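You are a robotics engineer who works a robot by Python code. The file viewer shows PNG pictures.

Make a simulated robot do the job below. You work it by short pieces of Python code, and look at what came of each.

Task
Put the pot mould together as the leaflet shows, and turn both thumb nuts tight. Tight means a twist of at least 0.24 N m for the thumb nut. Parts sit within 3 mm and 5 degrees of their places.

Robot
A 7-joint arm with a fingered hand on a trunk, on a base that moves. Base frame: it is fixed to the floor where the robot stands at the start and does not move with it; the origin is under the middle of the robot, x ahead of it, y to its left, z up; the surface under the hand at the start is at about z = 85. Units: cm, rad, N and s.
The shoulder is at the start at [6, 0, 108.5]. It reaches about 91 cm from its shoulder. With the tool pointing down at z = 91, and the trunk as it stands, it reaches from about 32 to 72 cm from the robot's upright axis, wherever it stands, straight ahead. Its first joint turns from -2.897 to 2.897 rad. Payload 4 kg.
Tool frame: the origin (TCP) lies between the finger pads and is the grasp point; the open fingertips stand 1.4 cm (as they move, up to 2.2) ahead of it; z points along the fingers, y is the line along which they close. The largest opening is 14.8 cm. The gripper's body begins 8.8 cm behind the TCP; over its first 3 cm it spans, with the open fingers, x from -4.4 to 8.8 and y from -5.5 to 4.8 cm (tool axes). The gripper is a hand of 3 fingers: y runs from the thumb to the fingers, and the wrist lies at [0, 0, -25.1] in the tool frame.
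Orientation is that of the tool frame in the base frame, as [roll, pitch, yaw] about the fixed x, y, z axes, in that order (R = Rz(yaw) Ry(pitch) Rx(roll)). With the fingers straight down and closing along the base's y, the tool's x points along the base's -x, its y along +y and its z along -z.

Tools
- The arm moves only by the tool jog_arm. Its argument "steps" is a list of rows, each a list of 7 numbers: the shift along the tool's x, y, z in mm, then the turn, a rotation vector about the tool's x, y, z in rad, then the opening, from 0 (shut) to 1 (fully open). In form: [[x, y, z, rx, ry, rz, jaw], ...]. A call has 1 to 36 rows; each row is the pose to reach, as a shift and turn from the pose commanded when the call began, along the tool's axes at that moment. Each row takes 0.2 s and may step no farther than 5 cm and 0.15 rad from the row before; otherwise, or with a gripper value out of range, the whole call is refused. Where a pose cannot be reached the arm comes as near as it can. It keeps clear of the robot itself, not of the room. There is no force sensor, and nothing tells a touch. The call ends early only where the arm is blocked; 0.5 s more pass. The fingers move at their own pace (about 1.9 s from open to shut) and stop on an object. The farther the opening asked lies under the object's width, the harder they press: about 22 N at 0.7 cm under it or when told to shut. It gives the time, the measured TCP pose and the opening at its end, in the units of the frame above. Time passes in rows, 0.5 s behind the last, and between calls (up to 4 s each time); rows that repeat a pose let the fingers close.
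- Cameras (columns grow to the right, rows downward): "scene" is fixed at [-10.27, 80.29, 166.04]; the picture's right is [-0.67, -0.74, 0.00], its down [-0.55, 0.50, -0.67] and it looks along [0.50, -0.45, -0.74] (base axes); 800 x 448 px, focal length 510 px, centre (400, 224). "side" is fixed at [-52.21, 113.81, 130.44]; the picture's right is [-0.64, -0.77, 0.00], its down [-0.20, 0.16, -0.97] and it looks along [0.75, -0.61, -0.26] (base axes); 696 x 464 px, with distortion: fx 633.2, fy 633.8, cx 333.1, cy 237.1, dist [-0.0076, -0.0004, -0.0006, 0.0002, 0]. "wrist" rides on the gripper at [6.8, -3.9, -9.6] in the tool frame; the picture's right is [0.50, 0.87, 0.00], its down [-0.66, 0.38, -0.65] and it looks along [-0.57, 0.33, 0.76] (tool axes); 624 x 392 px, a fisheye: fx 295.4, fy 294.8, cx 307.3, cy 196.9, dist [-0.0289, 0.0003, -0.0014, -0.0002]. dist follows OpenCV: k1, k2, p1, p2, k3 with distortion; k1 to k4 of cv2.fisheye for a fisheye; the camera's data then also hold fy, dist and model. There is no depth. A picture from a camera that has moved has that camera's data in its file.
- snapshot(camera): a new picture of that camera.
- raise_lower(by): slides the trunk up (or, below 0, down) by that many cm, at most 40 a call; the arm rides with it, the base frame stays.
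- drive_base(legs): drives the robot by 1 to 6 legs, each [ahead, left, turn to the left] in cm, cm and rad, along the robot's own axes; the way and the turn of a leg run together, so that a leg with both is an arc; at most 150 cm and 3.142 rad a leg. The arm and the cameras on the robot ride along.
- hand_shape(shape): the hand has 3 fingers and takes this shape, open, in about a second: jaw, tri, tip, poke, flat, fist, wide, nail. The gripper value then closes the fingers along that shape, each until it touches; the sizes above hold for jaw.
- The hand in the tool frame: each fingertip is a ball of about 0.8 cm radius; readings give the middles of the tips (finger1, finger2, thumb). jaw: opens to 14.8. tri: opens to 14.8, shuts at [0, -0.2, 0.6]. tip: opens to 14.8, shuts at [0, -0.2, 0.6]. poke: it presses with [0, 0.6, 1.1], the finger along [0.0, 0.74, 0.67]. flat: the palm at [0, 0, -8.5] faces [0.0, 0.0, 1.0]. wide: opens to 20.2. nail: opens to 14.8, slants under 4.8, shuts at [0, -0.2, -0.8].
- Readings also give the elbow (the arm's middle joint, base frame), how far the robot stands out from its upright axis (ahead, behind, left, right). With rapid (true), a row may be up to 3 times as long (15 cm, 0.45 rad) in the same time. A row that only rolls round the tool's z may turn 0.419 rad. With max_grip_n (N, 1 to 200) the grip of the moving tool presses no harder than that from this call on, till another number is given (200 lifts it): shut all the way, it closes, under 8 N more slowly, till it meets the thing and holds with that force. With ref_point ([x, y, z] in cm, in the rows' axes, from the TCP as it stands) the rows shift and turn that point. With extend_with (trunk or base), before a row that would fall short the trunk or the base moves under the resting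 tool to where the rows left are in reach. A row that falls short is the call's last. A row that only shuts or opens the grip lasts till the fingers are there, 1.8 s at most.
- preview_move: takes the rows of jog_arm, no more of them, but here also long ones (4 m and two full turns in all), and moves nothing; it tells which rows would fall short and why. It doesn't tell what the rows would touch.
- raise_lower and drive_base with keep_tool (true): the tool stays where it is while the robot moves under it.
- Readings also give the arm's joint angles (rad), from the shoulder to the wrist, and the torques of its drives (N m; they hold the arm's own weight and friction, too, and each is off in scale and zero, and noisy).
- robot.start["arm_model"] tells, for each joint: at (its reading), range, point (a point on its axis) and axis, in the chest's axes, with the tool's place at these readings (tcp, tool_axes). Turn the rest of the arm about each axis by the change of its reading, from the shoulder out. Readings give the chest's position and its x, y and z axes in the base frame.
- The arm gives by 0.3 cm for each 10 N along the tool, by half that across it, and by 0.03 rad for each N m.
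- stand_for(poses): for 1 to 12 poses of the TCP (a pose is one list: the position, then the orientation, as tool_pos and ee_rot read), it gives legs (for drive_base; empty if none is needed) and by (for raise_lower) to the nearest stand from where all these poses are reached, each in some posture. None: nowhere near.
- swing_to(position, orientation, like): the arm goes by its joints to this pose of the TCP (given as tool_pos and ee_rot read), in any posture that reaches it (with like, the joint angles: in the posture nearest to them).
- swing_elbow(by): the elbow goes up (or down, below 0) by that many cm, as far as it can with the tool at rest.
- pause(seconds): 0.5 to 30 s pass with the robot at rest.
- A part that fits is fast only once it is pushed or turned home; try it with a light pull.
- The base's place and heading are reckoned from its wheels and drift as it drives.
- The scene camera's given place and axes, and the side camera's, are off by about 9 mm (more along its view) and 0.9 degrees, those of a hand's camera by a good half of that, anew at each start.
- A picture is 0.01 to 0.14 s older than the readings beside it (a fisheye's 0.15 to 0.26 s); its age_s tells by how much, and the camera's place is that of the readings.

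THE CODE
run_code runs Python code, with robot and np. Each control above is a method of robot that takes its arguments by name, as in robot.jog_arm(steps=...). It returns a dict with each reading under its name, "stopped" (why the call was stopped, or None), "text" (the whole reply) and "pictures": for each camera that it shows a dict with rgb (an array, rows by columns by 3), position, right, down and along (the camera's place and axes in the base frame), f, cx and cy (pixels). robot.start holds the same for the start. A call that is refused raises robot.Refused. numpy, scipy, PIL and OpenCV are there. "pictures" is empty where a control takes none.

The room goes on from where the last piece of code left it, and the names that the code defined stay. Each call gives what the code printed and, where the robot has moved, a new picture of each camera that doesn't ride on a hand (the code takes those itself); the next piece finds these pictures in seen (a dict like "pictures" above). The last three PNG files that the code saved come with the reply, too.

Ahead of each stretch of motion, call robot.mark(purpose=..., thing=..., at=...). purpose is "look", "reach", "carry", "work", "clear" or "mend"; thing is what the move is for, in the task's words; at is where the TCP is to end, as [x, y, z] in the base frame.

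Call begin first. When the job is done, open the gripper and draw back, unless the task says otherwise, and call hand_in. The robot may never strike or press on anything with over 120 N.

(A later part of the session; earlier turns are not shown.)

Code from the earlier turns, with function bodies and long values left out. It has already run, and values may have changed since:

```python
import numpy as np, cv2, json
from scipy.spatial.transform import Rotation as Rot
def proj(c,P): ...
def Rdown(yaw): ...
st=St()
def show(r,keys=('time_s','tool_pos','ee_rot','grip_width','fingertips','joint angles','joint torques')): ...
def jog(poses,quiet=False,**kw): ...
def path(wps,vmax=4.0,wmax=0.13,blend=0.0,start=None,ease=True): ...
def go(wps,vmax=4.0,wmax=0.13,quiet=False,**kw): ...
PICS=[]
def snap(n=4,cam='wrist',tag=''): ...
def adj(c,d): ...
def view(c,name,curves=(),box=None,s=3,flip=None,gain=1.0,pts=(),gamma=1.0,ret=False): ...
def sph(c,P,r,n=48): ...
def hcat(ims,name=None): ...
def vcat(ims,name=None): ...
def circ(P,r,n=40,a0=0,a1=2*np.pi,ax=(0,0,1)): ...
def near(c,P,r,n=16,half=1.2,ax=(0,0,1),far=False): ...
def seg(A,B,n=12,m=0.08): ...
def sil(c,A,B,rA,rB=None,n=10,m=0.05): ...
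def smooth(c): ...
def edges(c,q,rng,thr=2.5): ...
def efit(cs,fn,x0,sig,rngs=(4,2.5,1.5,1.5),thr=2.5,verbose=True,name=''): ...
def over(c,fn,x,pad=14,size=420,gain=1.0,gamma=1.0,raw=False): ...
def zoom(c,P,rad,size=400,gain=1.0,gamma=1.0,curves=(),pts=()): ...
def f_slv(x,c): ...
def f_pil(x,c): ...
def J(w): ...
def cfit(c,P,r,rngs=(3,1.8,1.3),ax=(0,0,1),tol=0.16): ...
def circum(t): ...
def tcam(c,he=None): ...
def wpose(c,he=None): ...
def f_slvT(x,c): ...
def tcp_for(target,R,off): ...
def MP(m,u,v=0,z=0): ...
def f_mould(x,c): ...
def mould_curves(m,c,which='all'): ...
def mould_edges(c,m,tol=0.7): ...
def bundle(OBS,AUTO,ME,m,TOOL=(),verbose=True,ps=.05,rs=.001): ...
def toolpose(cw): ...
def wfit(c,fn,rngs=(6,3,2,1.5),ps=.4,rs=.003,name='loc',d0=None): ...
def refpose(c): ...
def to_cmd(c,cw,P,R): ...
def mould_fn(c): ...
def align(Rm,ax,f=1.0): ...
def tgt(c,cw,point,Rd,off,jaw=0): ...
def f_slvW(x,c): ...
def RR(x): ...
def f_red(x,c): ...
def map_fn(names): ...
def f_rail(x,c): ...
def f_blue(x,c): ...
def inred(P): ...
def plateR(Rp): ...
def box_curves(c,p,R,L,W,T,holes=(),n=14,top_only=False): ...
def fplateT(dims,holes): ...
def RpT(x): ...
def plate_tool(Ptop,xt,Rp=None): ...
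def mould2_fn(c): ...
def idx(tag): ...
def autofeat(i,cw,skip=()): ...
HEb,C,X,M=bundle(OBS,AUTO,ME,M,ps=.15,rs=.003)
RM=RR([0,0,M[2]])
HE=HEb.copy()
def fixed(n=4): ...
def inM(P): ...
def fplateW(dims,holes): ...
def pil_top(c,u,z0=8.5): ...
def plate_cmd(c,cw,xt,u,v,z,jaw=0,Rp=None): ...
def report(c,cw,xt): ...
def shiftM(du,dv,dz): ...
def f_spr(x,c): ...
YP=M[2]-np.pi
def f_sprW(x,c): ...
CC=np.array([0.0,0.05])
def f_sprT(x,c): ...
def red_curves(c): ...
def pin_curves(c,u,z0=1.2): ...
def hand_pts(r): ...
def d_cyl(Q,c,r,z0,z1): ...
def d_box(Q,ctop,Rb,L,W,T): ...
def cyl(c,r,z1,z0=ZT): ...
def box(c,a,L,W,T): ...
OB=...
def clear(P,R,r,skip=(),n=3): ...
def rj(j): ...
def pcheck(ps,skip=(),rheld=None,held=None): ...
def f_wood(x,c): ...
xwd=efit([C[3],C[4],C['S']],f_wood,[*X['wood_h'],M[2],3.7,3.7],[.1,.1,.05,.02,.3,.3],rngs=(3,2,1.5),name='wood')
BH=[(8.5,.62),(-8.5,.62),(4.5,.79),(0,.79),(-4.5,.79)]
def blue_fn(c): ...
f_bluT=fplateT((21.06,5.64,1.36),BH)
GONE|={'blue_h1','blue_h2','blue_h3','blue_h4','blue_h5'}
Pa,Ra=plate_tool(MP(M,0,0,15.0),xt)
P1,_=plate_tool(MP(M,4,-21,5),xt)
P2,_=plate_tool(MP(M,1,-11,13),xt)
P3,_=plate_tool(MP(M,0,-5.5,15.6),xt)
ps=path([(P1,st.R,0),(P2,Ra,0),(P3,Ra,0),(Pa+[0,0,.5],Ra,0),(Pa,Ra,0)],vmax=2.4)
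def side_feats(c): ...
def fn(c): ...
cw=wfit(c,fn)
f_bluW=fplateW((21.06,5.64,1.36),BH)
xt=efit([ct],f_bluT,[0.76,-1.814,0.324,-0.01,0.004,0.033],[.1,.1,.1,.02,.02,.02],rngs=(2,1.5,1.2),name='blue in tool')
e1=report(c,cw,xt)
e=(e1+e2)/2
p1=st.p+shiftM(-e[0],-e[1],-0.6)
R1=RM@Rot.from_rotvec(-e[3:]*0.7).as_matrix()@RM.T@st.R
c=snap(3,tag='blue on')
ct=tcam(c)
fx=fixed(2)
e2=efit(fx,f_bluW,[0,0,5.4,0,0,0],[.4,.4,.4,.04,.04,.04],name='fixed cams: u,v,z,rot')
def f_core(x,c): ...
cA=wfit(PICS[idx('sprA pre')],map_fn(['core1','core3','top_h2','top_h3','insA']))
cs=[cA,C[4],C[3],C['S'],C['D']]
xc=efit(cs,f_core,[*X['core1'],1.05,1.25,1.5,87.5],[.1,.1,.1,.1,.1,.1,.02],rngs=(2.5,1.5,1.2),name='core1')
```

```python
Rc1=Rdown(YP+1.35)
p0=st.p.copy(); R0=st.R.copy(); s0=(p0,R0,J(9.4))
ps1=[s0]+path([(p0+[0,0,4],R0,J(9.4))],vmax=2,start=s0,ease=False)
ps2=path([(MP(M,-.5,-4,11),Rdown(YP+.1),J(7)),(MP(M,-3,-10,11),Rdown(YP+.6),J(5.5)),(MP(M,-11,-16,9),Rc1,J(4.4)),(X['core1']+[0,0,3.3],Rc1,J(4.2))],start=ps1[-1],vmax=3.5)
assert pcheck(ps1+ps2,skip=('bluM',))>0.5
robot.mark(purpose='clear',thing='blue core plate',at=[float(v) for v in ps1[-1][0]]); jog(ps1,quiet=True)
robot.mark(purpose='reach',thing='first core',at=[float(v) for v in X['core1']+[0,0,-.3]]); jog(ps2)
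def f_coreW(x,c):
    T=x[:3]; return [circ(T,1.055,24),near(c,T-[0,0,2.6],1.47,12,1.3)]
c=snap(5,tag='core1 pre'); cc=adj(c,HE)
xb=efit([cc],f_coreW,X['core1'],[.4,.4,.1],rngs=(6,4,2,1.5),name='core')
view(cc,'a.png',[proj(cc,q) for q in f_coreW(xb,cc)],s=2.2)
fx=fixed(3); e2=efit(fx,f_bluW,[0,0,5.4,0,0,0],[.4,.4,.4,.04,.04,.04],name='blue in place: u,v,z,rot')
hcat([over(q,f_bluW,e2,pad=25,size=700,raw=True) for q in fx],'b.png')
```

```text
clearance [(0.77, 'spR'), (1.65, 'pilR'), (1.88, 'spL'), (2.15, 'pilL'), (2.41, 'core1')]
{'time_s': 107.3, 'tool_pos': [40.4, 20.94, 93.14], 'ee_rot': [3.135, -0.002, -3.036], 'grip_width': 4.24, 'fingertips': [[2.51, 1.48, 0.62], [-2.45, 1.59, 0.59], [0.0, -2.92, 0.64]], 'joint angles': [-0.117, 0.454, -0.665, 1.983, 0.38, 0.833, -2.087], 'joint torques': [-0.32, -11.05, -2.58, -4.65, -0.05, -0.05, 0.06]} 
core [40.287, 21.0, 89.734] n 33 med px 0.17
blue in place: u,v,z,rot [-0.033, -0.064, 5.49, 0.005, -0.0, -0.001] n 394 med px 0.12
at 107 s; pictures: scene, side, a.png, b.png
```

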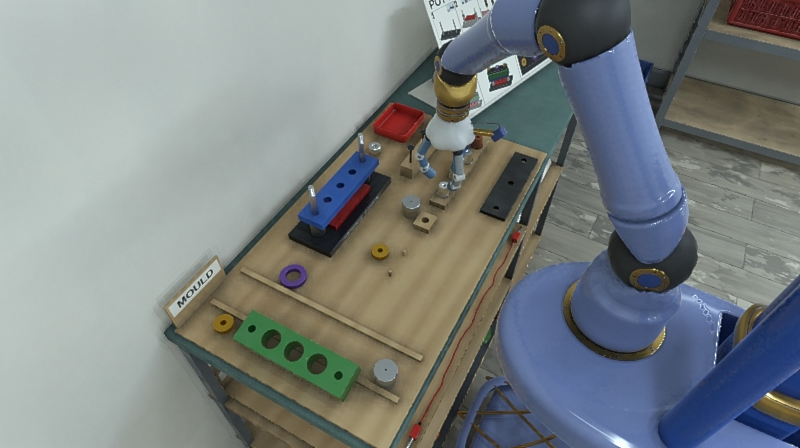

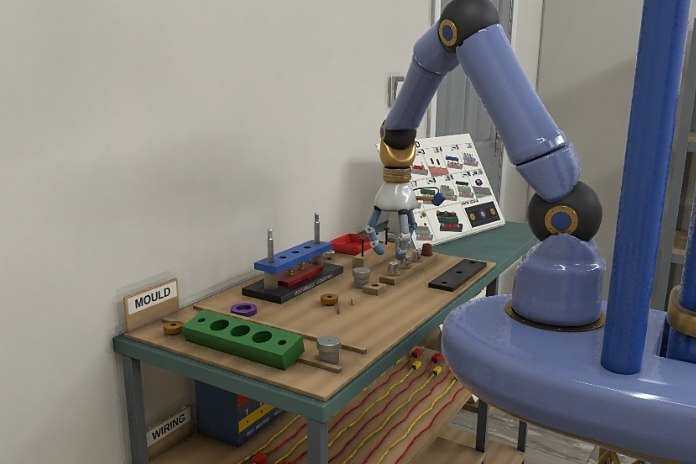

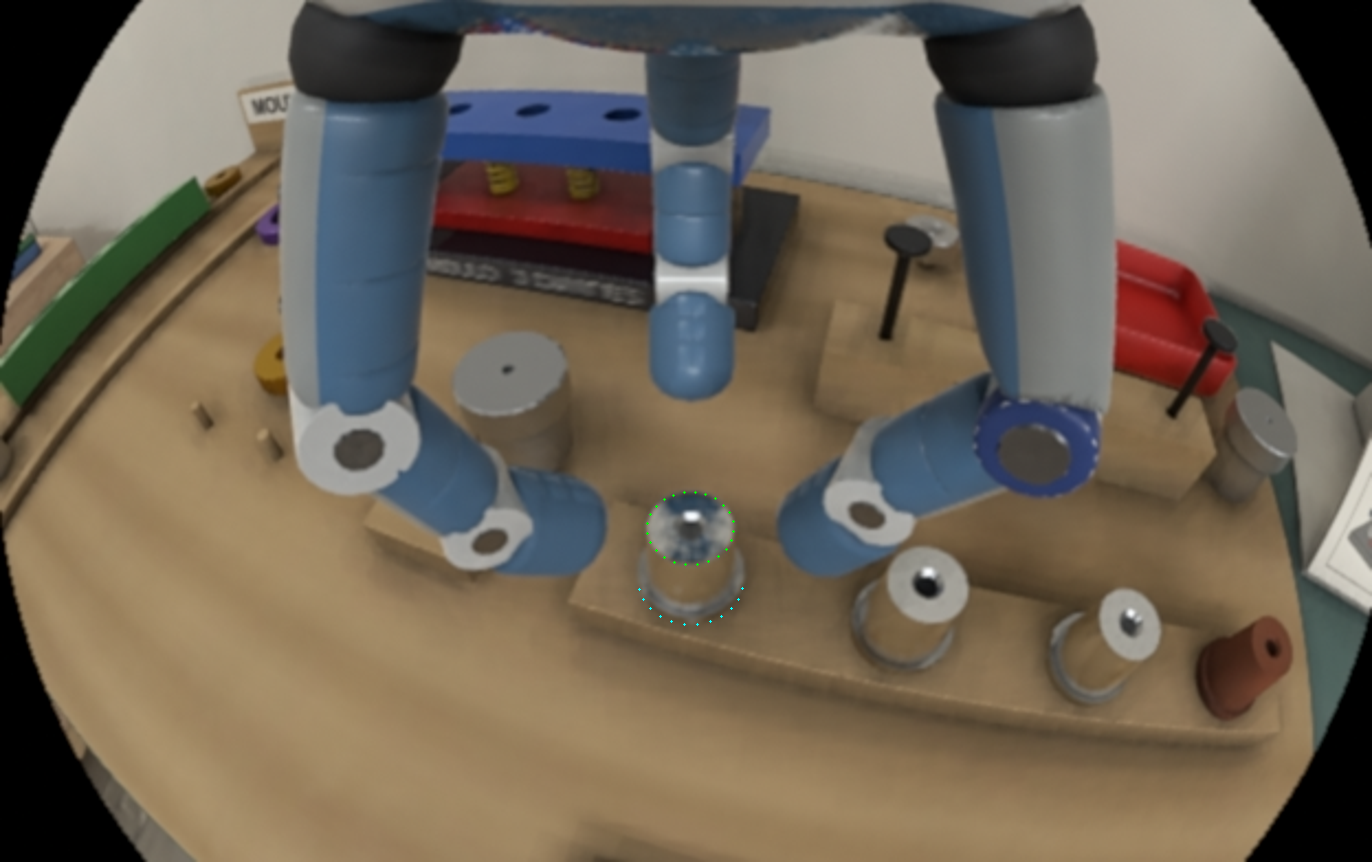

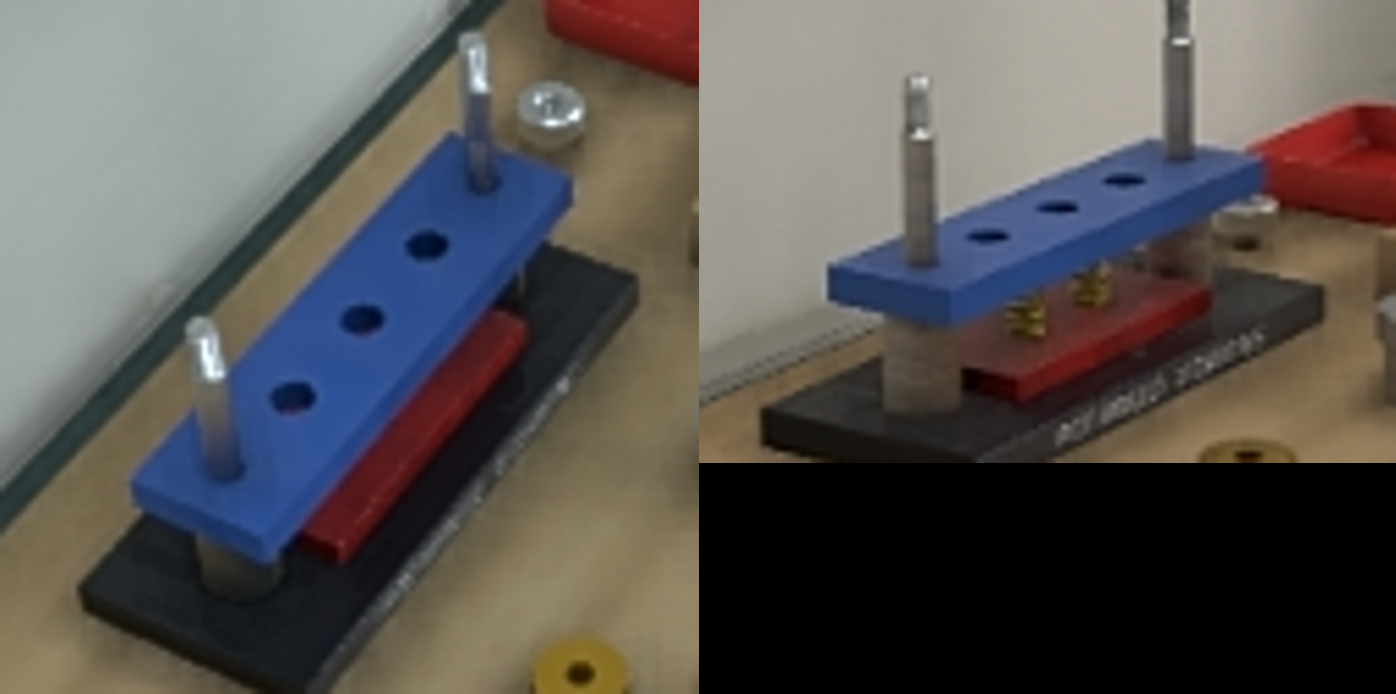

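```python
def f_coreT(x,c):
    ax=np.array([x[3],x[4],1.]); ax/=np.linalg.norm(ax); T=x[:3]
    return [circ(T,1.055,28,ax=ax),near(c,T+ax*2.58,1.45,12,0.8,ax=ax)]
def settle(nmax=6,tol=0.06):
    for i in range(nmax):
        old=np.array(st.last['fingertips']); r=robot.pause(seconds=0.5); st.last=r
        if np.abs(np.array(r['fingertips'])-old).max()<tol: break
    show(r,('time_s','grip_width','fingertips','joint torques'))
def zt(ct,curves,box=(222,115,402,300),s=4): return view(ct,None,[proj(ct,q) for q in curves],box,s,ret=True)
def pick_round(c,cc,xb,R,ztop,fT,w_open,w_pre,force,tag,rmax,sig=(.3,.3,.1,.004,.004)):
    a=tgt(c,cc,xb,R,[*CC,ztop],J(w_open))
    jog(path([a],vmax=1.4),quiet=True)
    c=snap(4,tag=tag+' at'); ct=tcam(c); xt=efit([ct],fT,[*CC,ztop,0,0],sig,rngs=(6,3,2,1.5),name='in tool')
    i1=zt(ct,fT(xt,ct))
    d=np.array([xt[0]-CC[0],xt[1]-CC[1],0]); assert np.linalg.norm(d)<0.45
    P=st.p+st.R@d*(np.linalg.norm(d)>0.07)
    r=jog([(P,st.R,J(w_pre)),(P,st.R,0.0),(P,st.R,0.0)],max_grip_n=force)
    if np.linalg.norm(np.array(r['fingertips'])[:,:2],axis=1).max()>rmax: settle()
    c=snap(4,tag=tag+' grip'); ct=tcam(c); xt=efit([ct],fT,[*CC,xt[2],0,0],[.3,.3,.1,.02,.02],rngs=(4,3,2,1.5),name='in tool')
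    return xt,[i1,zt(ct,fT(xt,ct))]
xt,ims=pick_round(c,cc,xb,Rc1,-0.35,f_coreT,3.9,3.2,12,'core1',1.85)
hcat(ims,'a.png')
```

```text
in tool [-0.143, 0.1, -0.349, 0.003, -0.003] n 33 med px 0.20
{'time_s': 110.2, 'tool_pos': [40.51, 21.1, 89.46], 'ee_rot': [3.137, -0.002, -3.038], 'grip_width': 1.77, 'fingertips': [[1.46, 0.84, 0.45], [-1.47, 1.0, 0.59], [-0.04, -1.38, 0.61]], 'joint angles': [-0.07, 0.524, -0.606, 2.007, 0.44, 0.742, -2.131], 'joint torques': [-0.17, -11.43, -2.36, -4.6, 0.08, 0.09, 0.05]} 
in tool [-0.062, 0.169, -0.402, 0.01, -0.008] n 28 med px 0.10
at 110 s; pictures: scene, side, a.png
```

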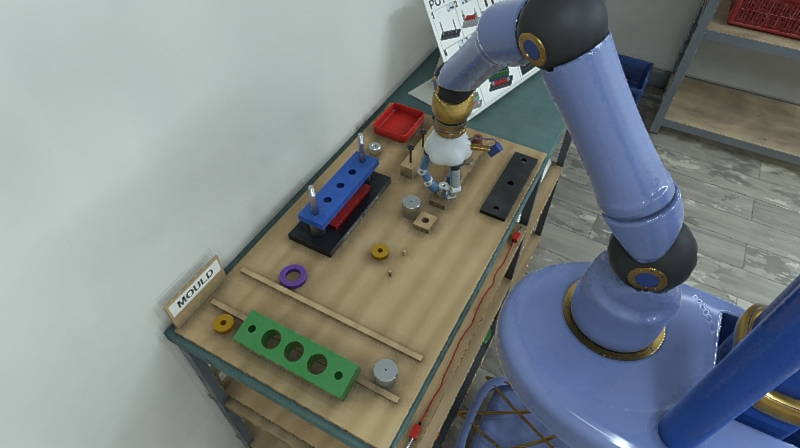

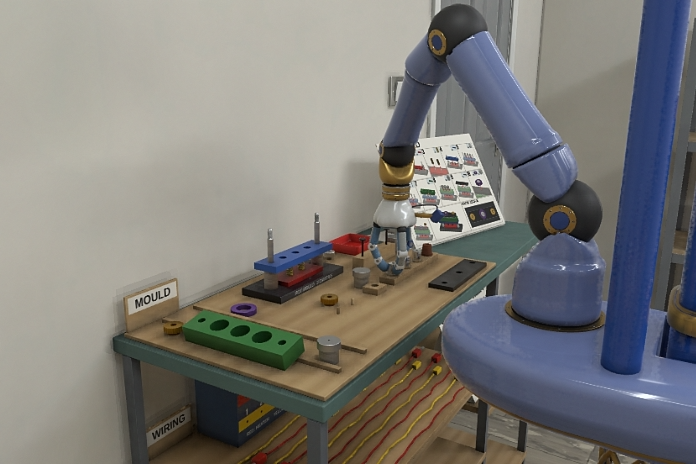

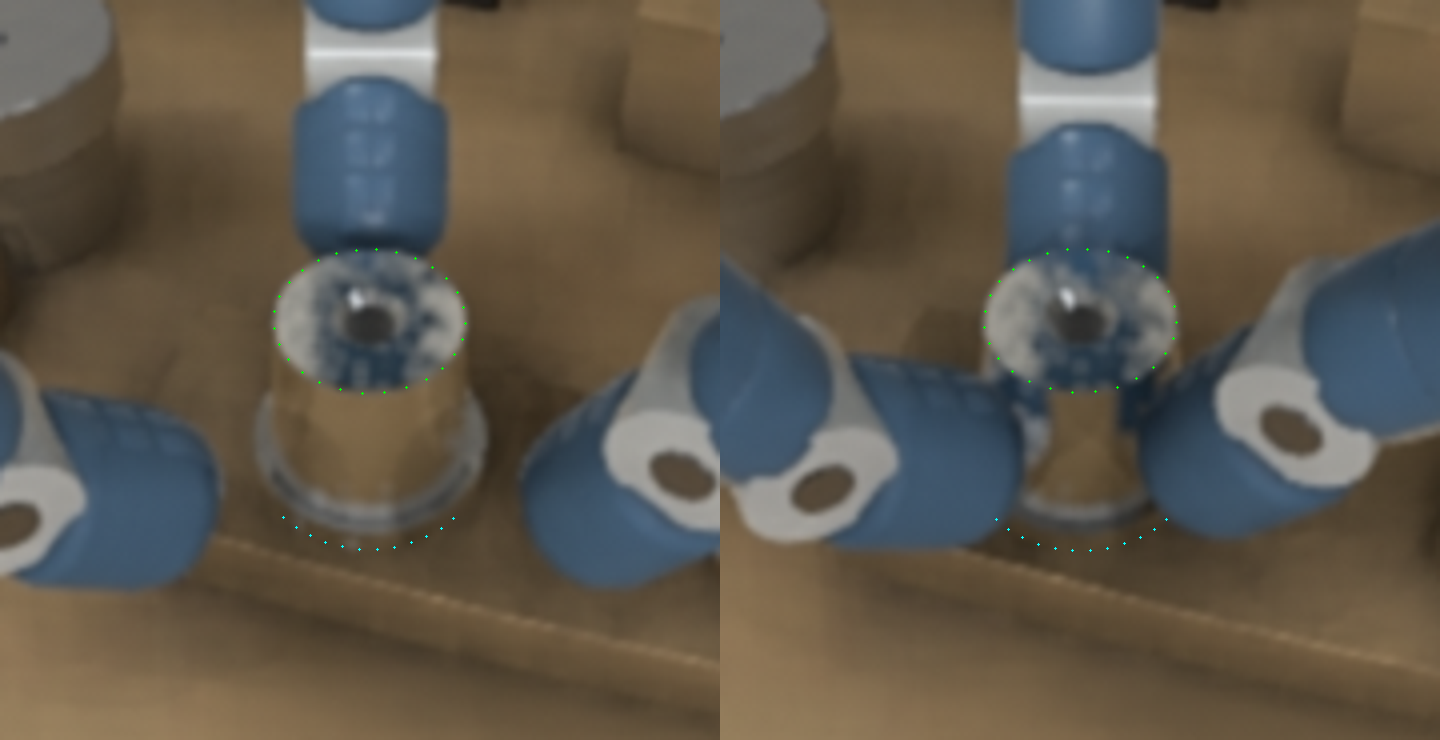

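```python
ct0=tcam(PICS[idx('core1 at')])
def f_(x,c): return [circ(x[:3],1.055,28),near(c,x[:3]+[0,0,x[3]],x[4],24,1.7)]
xf=efit([ct0],f_,[-.143,.1,-.349,2.2,1.47],[.05,.05,.02,.3,.1],rngs=(3,2,1.5),name='flange')
FLZ,FLR=xf[3],xf[4]
def f_coreT(x,c):
    ax=np.array([x[3],x[4],1.]); ax/=np.linalg.norm(ax); T=x[:3]
    return [circ(T,1.055,28,ax=ax),near(c,T+ax*FLZ,FLR,14,0.6,ax=ax)]
robot.mark(purpose='carry',thing='first core',at=[float(v) for v in MP(M,4.5,0,7.7)])
OB.pop('core1'); GONE.add('core1')
p0=st.p.copy()
ps=path([(p0+[0,0,2.2],st.R,0)],vmax=0.8,ease=False)
ps+=path([(p0+[0,0,6],Rc1,0),(MP(M,-2,-10,12.5),Rc1,0),(MP(M,3.2,-3,13.2),Rc1,0),(MP(M,4.5,0,13.0),Rc1,0)],vmax=3.2,start=ps[-1])
assert pcheck(ps,rheld=1.6,held=(np.array([[0,0,2.4]]),1.4),skip=('crack','board'))>0.4
jog(ps)
ZBL=5.42
def blueM(c,holes=(4.5,0,-4.5)): return box_curves(c,MP(M,0,0,ZBL),RM,21.06,5.64,1.36,[(u,.79) for u in holes],n=24)
def pils(c,z0=6.5,us=(8.5,-8.5)):
    return [q for u in us for q in sil(c,MP(M,u,0,z0),MP(M,u,0,10.1),.586,n=8)]
def fn(c): return blueM(c)+pils(c)
c=snap(6,tag='core1 over'); cw=wfit(c,fn); ct=tcam(c); xt=efit([ct],f_coreT,xt,[.3,.3,.1,.04,.04],name='in tool')
pm,Rm=toolpose(cw); ax=np.array([xt[3],xt[4],1]); offB=xt[:3]+3.6*ax
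print('bottom',inM(pm+Rm@offB),'axis',RM.T@Rm@ax*1000)
view(cw,'a.png',[proj(cw,q) for q in fn(cw)]+[proj(ct,q) for q in f_coreT(xt,ct)],(150,100,500,392),4.2)
fx=fixed(3); hcat([zoom(q,pm+Rm@offB,4,600) for q in fx],'b.png')
```

```text
flange [-0.159, 0.1, -0.341, 2.232, 1.461] n 52 med px 0.16
clearance [(1.5, 'pilL'), (1.51, 'core2'), (3.54, 'insA'), (3.8, 'bluM'), (4.52, 'woodb')]
{'time_s': 113.6, 'tool_pos': [50.88, 43.34, 100.19], 'ee_rot': [-3.141, -0.003, -3.04], 'grip_width': 1.64, 'fingertips': [[1.45, 0.96, 0.61], [-1.38, 1.03, 0.65], [0.05, -1.35, 0.57]], 'joint angles': [-0.349, 0.719, -0.586, 1.274, 0.393, 1.265, -1.564], 'joint torques': [-0.42, -16.34, -3.16, -5.98, 0.05, -0.02, 0.01]} 
loc shift [ 0.03 -0.06 -0.07] rot [ 2.73 -0.55 -1.07] n 166 med px 0.23 tcp(map) [ 50.99  43.35 100.14]
in tool [-0.127, 0.329, -0.288, 0.015, -0.034] n 39 med px 0.12
bottom [4.81 0.09 9.47] axis [  -27.5     24.1  -1000.02]
at 114 s; pictures: scene, side, a.png, b.png
```

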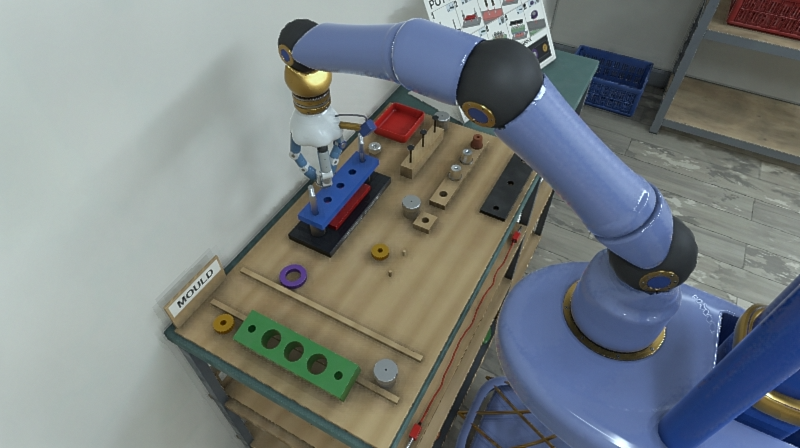

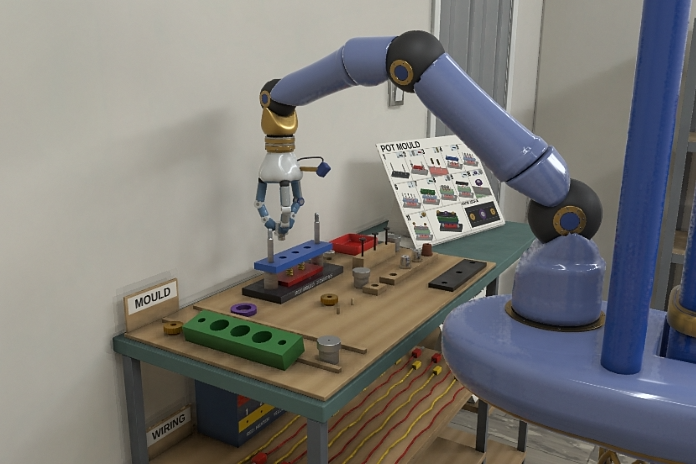

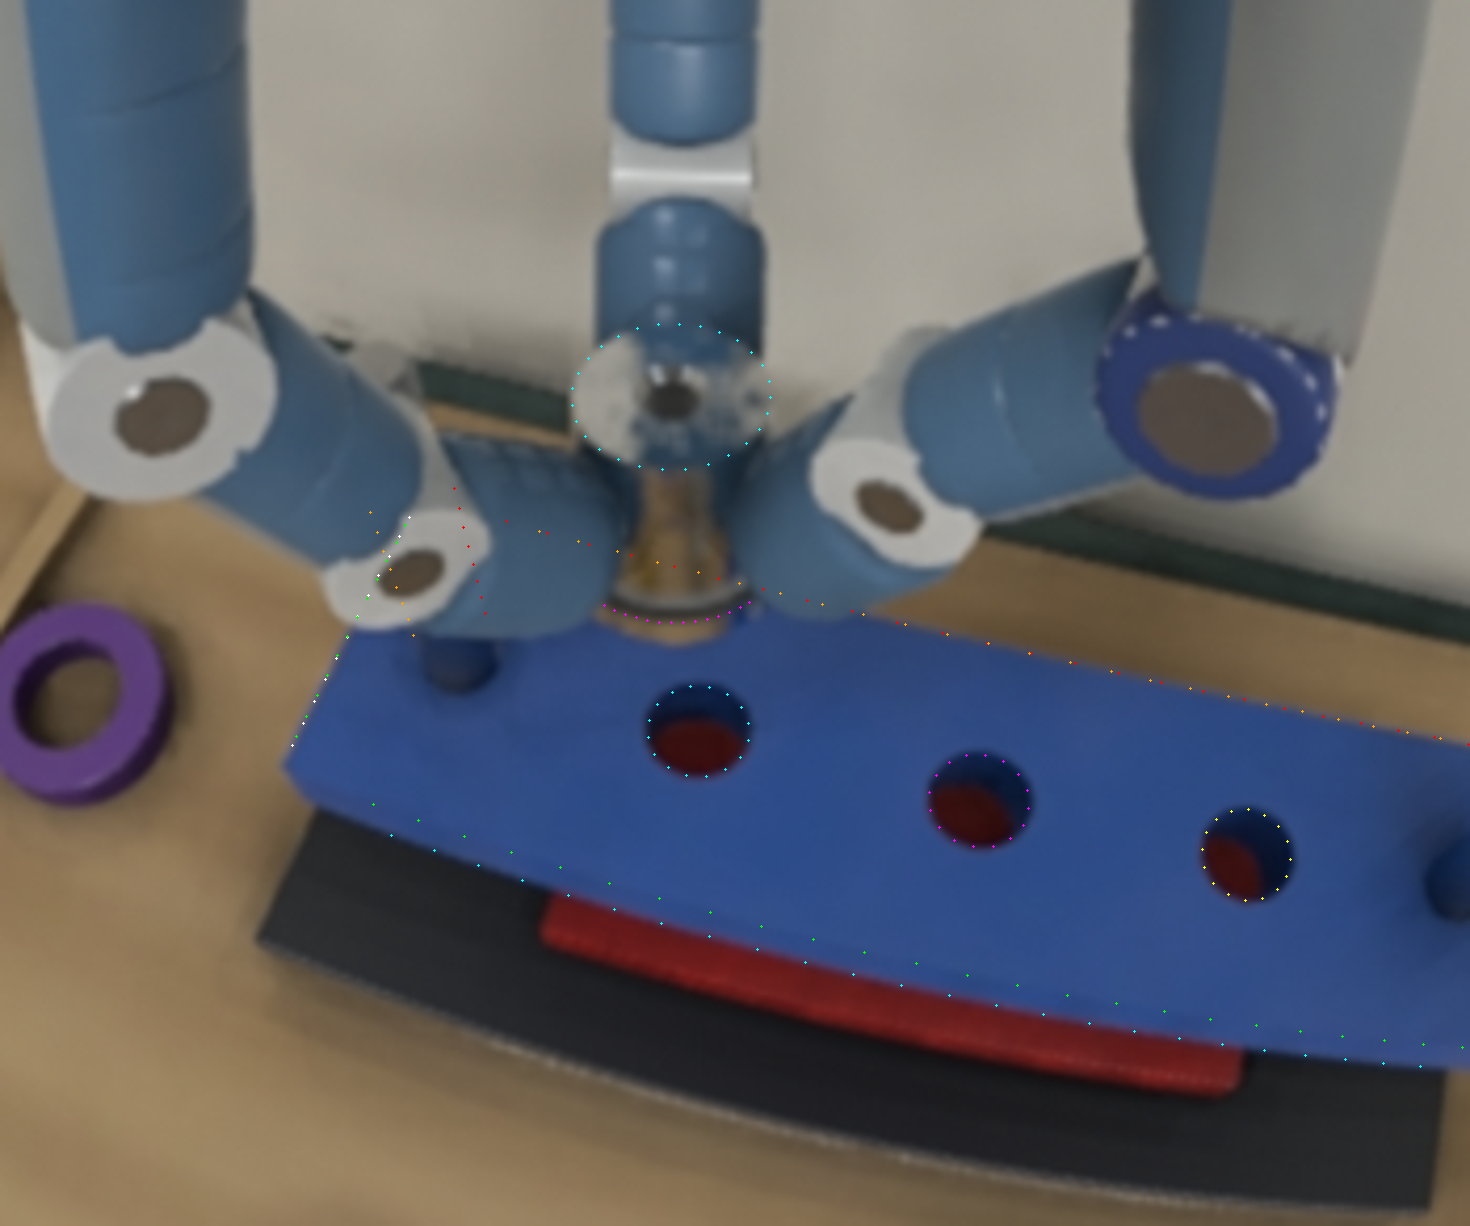

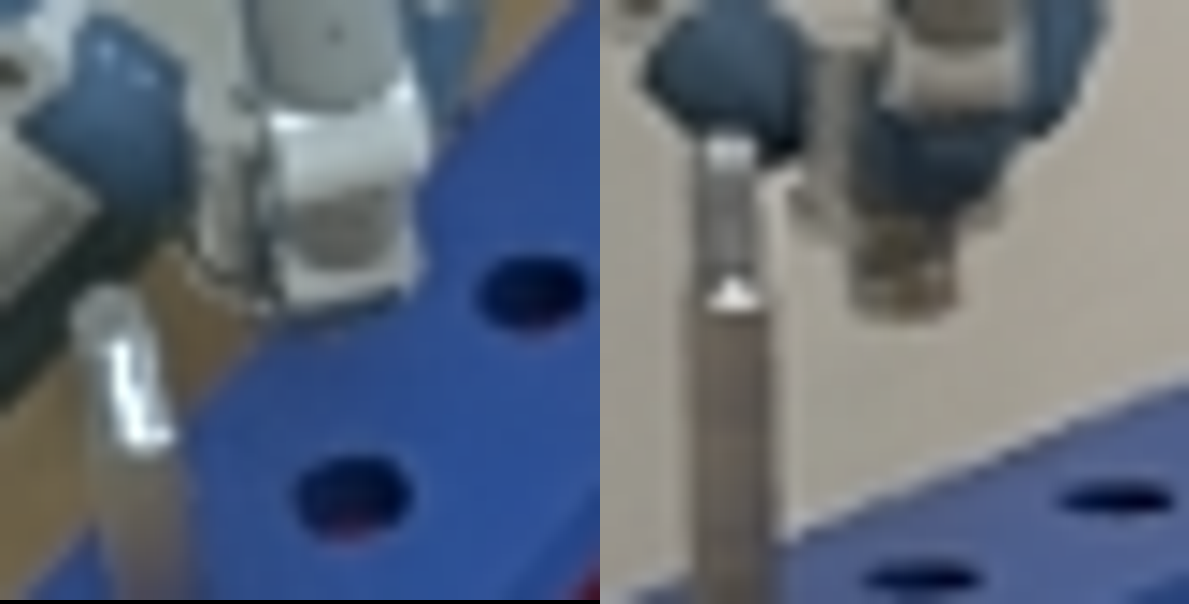

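```python
def f_coreT(x,c):
    ax=np.array([x[3],x[4],1.]); ax/=np.linalg.norm(ax); T=x[:3]
    return [circ(T,1.055,28,ax=ax),near(c,T+ax*FLZ,FLR,14,0.55,ax=ax),near(c,T+ax*2.6,FLR,14,0.55,ax=ax)]
xt=efit([ct],f_coreT,xt,[.3,.3,.1,.04,.04],rngs=(2,1.5,1.2),name='in tool')
def axv(xt,f=1.0): return np.array([xt[3]*f,xt[4]*f,1.])
Rd=align(Rm,axv(xt,.9)); offB=xt[:3]+3.85*axv(xt)
jog(path([tgt(c,cw,MP(M,4.5,0,ZBL+0.5),Rd,offB)],vmax=1.3))
def fn(c): return blueM(c,(0,-4.5))+pils(c)
def measure(fn,fT,xt,tag,L,n=6,sig=(.3,.3,.1,.04,.04),rngs=(3,2,1.5,1.2)):
    c=snap(n,tag=tag); cw=wfit(c,fn); ct=tcam(c); xt=efit([ct],fT,xt,sig,rngs=rngs,name='in tool')
    pm,Rm=toolpose(cw); b=inM(pm+Rm@(xt[:3]+L*axv(xt))); a=RM.T@Rm@axv(xt); a[1]*=-1
    print('top',inM(pm+Rm@xt[:3]),'bottom',b,'axis',a[:2]*1000)
    return c,cw,ct,xt,b,a
c,cw,ct,xt,b,a=measure(fn,f_coreT,xt,'core1 low',3.85)
view(cw,'a.png',[proj(cw,q) for q in fn(cw)]+[proj(ct,q) for q in f_coreT(xt,ct)],(150,100,500,392),4.2)
fx=fixed(3); hcat([zoom(q,MP(M,4.5,0,6.5),3,600,curves=[circ(MP(M,4.5,0,ZBL),.8),circ(MP(M,*b),.74)]) for q in fx],'b.png')
```

```text
in tool [-0.12, 0.325, -0.297, 0.023, -0.036] n 53 med px 0.20
{'time_s': 114.6, 'tool_pos': [50.91, 42.99, 96.9], 'ee_rot': [3.119, 0.02, -3.038], 'grip_width': 1.65, 'fingertips': [[1.43, 0.9, 0.47], [-1.38, 1.03, 0.65], [0.05, -1.35, 0.57]], 'joint angles': [-0.339, 0.721, -0.559, 1.372, 0.417, 1.138, -1.6], 'joint torques': [-0.07, -16.53, -3.16, -6.06, -0.01, -0.02, 0.07]} 
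loc shift [0.03 0.1  0.21] rot [ 2.51 -2.9  -0.65] n 140 med px 0.18 tcp(map) [50.91 43.08 97.09]
in tool [-0.109, 0.323, -0.308, 0.006, -0.037] n 52 med px 0.24
top [ 4.67 -0.02 10.05] bottom [4.61 0.04 6.2 ] axis [-14.63  14.92]
at 115 s; pictures: scene, side, a.png, b.png
```

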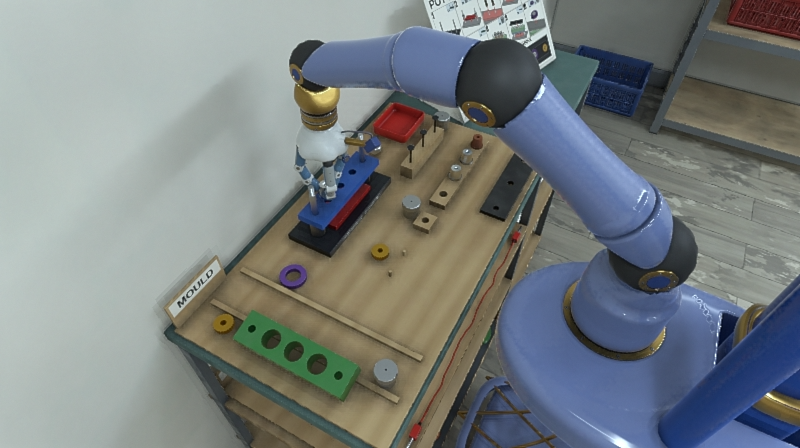

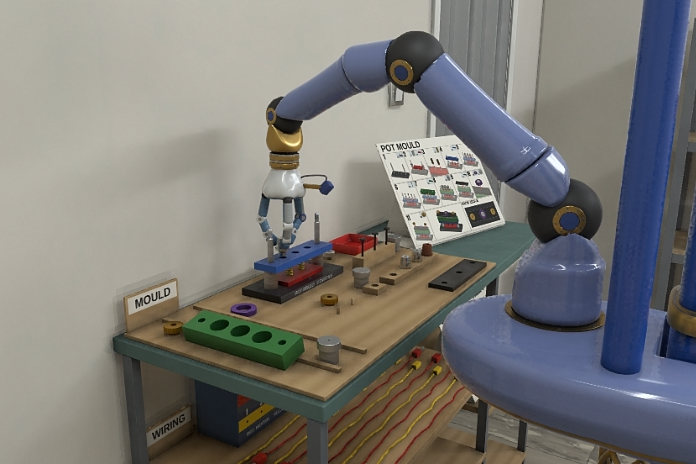

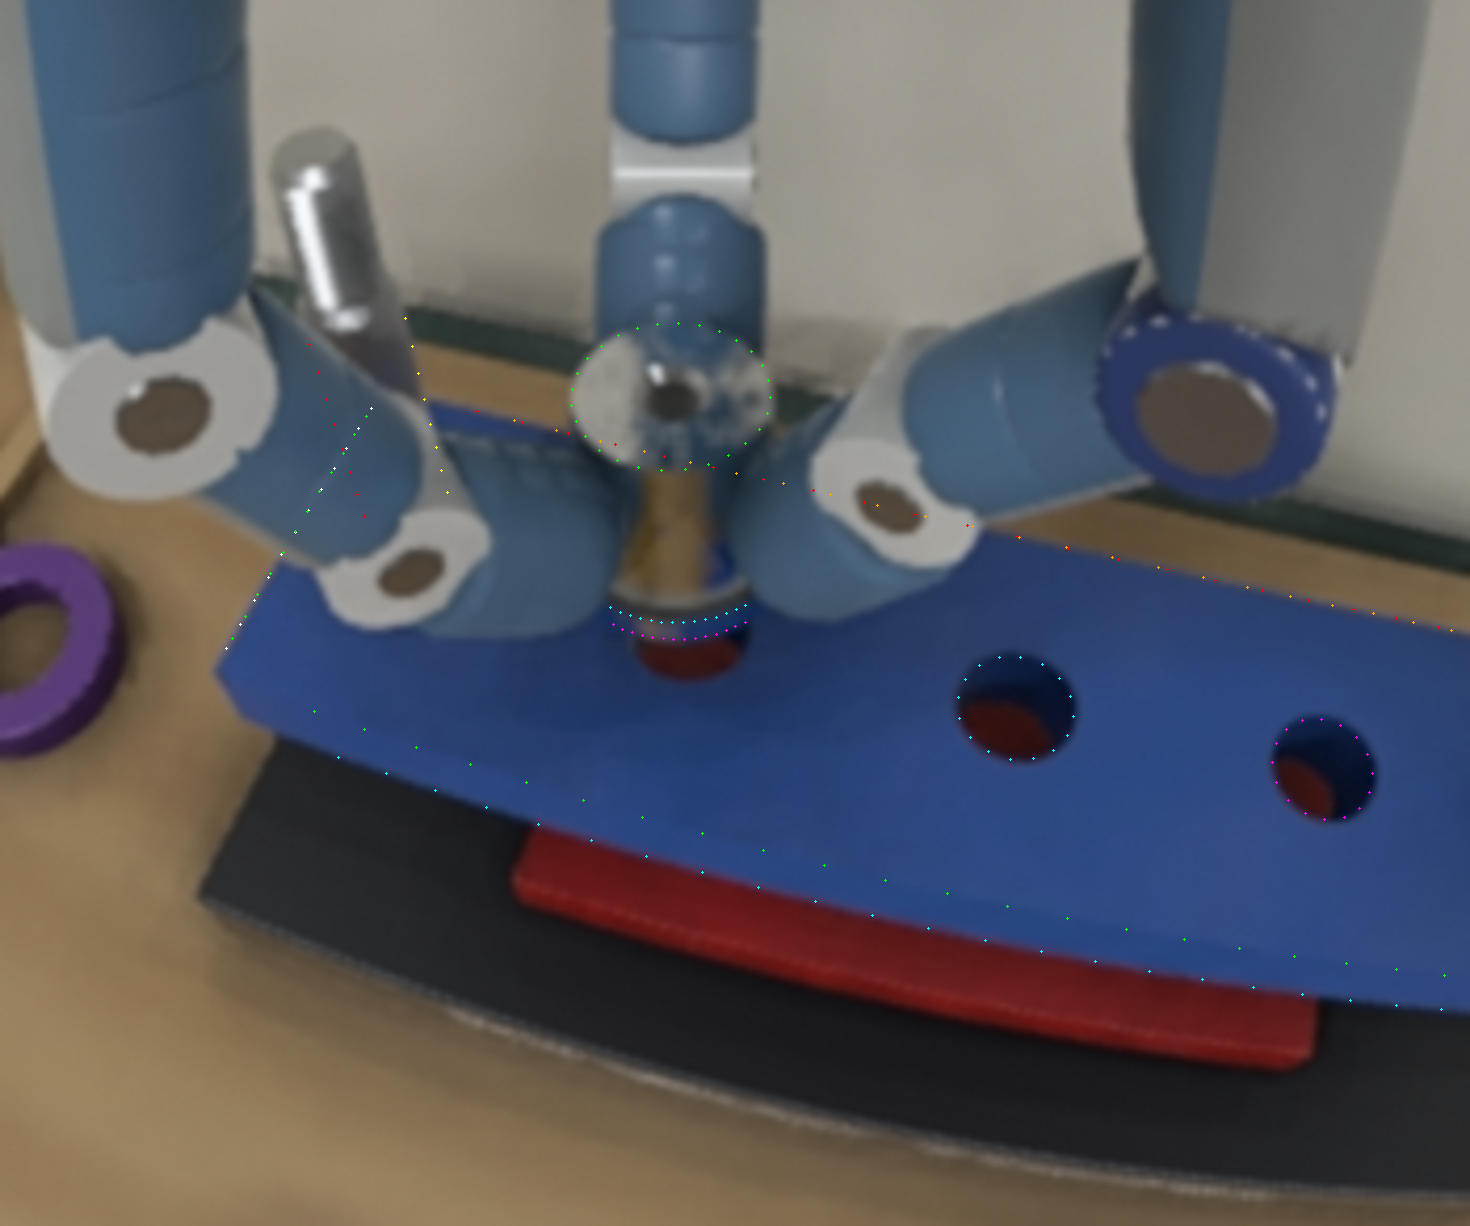

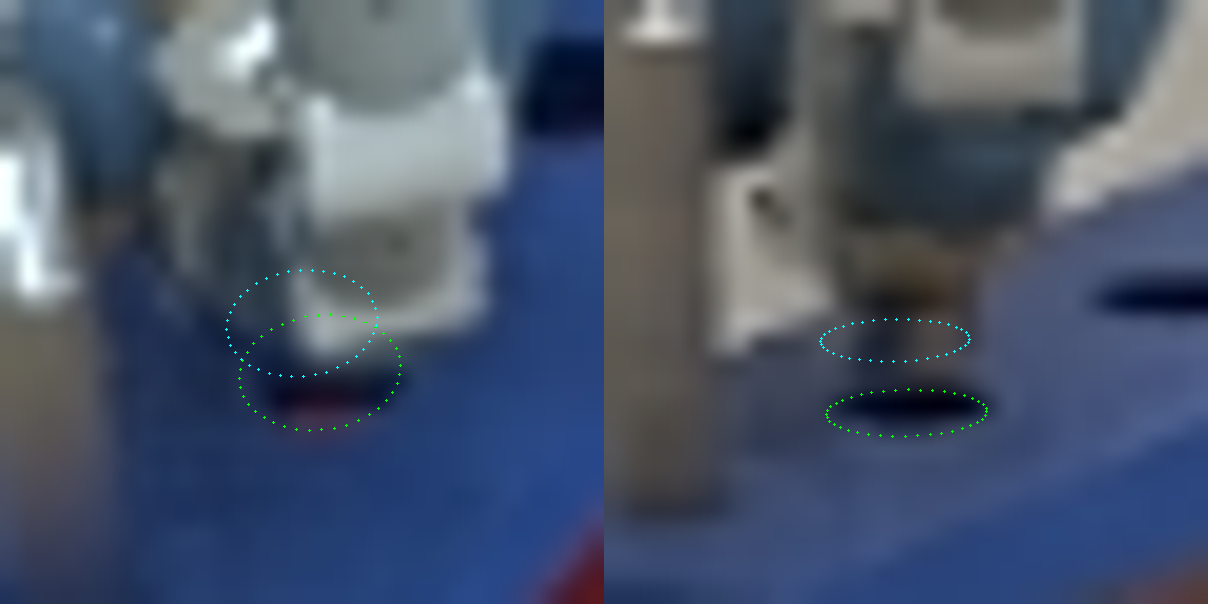

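```python
def insert(du,dv,dz1,dz2,v=0.45,R=None):
    R=st.R if R is None else R
    p1=st.p+shiftM(du,dv,-dz1)
    return jog([(p1,R,0)]+path([(p1+[0,0,-(dz2-dz1)],R,0)],vmax=v,start=(p1,R,0),ease=False))
insert(4.5-b[0],-b[1]*.7,0.25,b[2]+1.25-ZBL)
c,cw,ct,xt2,b,a=measure(fn,f_coreT,xt,'core1 in',3.85,n=4)
view(cw,'a.png',[proj(ct,q) for q in f_coreT(xt2,ct)],(150,100,500,392),3.5)
```

```text
{'time_s': 115.8, 'tool_pos': [50.96, 42.72, 95.11], 'ee_rot': [3.113, 0.016, -3.037], 'grip_width': 1.68, 'fingertips': [[1.43, 0.9, 0.47], [-1.54, 1.02, 0.5], [0.05, -1.35, 0.57]], 'joint angles': [-0.323, 0.742, -0.541, 1.395, 0.431, 1.098, -1.618], 'joint torques': [0.88, -13.85, -2.71, -3.74, -0.17, 0.26, 0.01]} 
loc shift [0.08 0.02 0.17] rot [ 5.44 -0.67 -0.86] n 154 med px 0.28 tcp(map) [50.97 42.86 95.21]
in tool [-0.052, 0.279, -0.378, 0.001, -0.013] n 42 med px 0.11
top [ 4.41 -0.1   8.25] bottom [ 4.47 -0.01  4.4 ] axis [16.45 22.74]
at 116 s; pictures: scene, side, a.png
```

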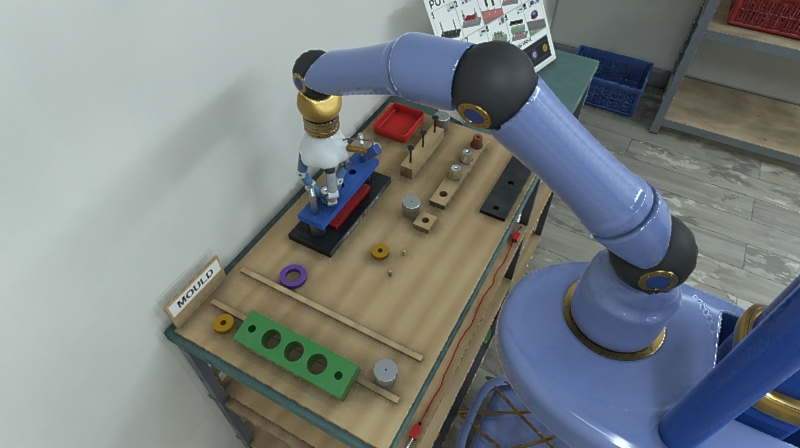

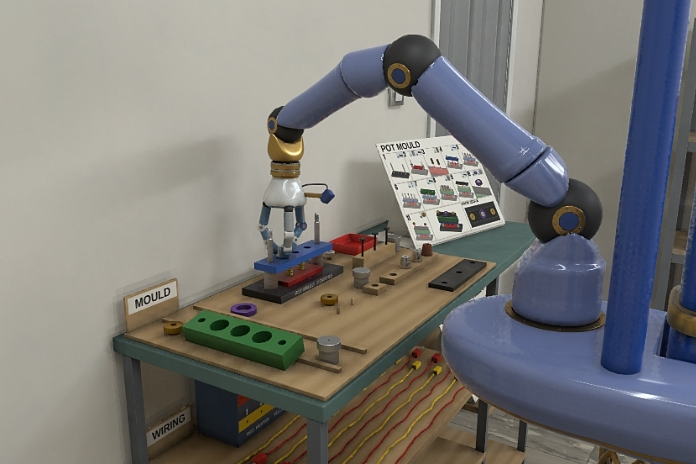

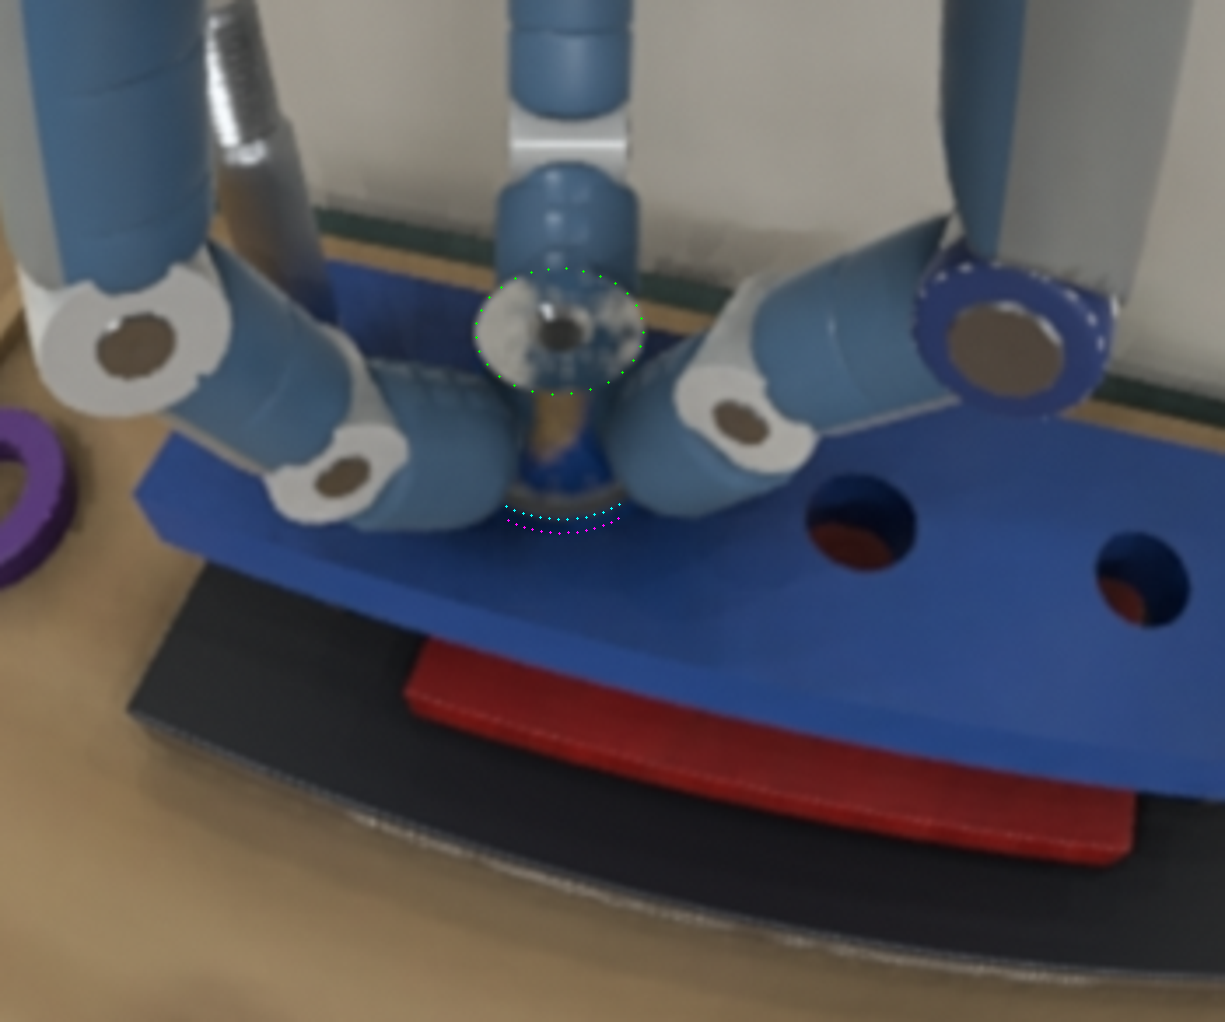

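```python
Rc2=Rdown(YP+0.7)
p0=st.p.copy(); R0=st.R.copy(); s0=(p0,R0,J(3.5))
OB['cL']=cyl(MP(M,4.5),1.12,M[3]+8.05)
ps1=[s0]+path([(p0+[0,0,3.2],Rc1,J(3.6))],vmax=2,start=s0,ease=False)
ps2=path([(MP(M,2,-3.5,12),Rc1,J(3.8)),(MP(M,-4,-10,11.5),Rdown(YP+1.1),J(4.0)),(MP(M,-16,-16.5,9),Rc2,J(4.0)),(X['core2']+[0,0,3.3],Rc2,J(4.0))],start=ps1[-1],vmax=3.8)
assert pcheck(ps1+ps2,skip=('cL','bluM'))>0.35
robot.mark(purpose='clear',thing='first core',at=[float(v) for v in ps1[-1][0]]); jog(ps1,quiet=True)
robot.mark(purpose='reach',thing='second core',at=[float(v) for v in X['core2']+[0,0,-.35]]); jog(ps2)
def f_coreW(x,c):
    T=x[:3]; return [circ(T,1.055,24),near(c,T-[0,0,FLZ],FLR,16,1.5)]
c=snap(5,tag='core2 pre'); cc=adj(c,HE)
xb=efit([cc],f_coreW,X['core2'],[.4,.4,.1],rngs=(6,4,2,1.5),name='core')
view(cc,'a.png',[proj(cc,q) for q in f_coreW(xb,cc)],s=2.0)
fx=fixed(3)
def f_top(r): return lambda x,c:[circ(MP(M,*x[:3]),r,24)]
e=efit(fx,f_top(1.055),[4.5,0,8.1],[.05,.05,.3],rngs=(2.5,1.5,1.2),name='core top u,v,z')
hcat([zoom(q,MP(M,4.5,0,6.8),3.5,600,curves=f_top(1.055)(e,q)) for q in fx],'b.png')
```

```text
clearance [(1.84, 'pilL'), (2.17, 'spL'), (2.36, 'core2'), (2.72, 'slvL'), (3.55, 'spR')]
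{'time_s': 120.2, 'tool_pos': [42.37, 15.5, 92.9], 'ee_rot': [-3.135, -0.003, 2.598], 'grip_width': 4.05, 'fingertips': [[2.39, 1.39, 0.59], [-2.36, 1.4, 0.64], [-0.02, -2.66, 0.57]], 'joint angles': [-0.054, 0.562, -0.771, 1.878, 0.485, 0.904, -1.628], 'joint torques': [-0.64, -11.77, -3.11, -4.66, 0.0, 0.02, 0.1]} 
core [42.516, 15.38, 89.811] n 38 med px 0.21
core top u,v,z [4.41, -0.057, 8.042] n 46 med px 0.14
at 120 s; pictures: scene, side, a.png, b.png
```

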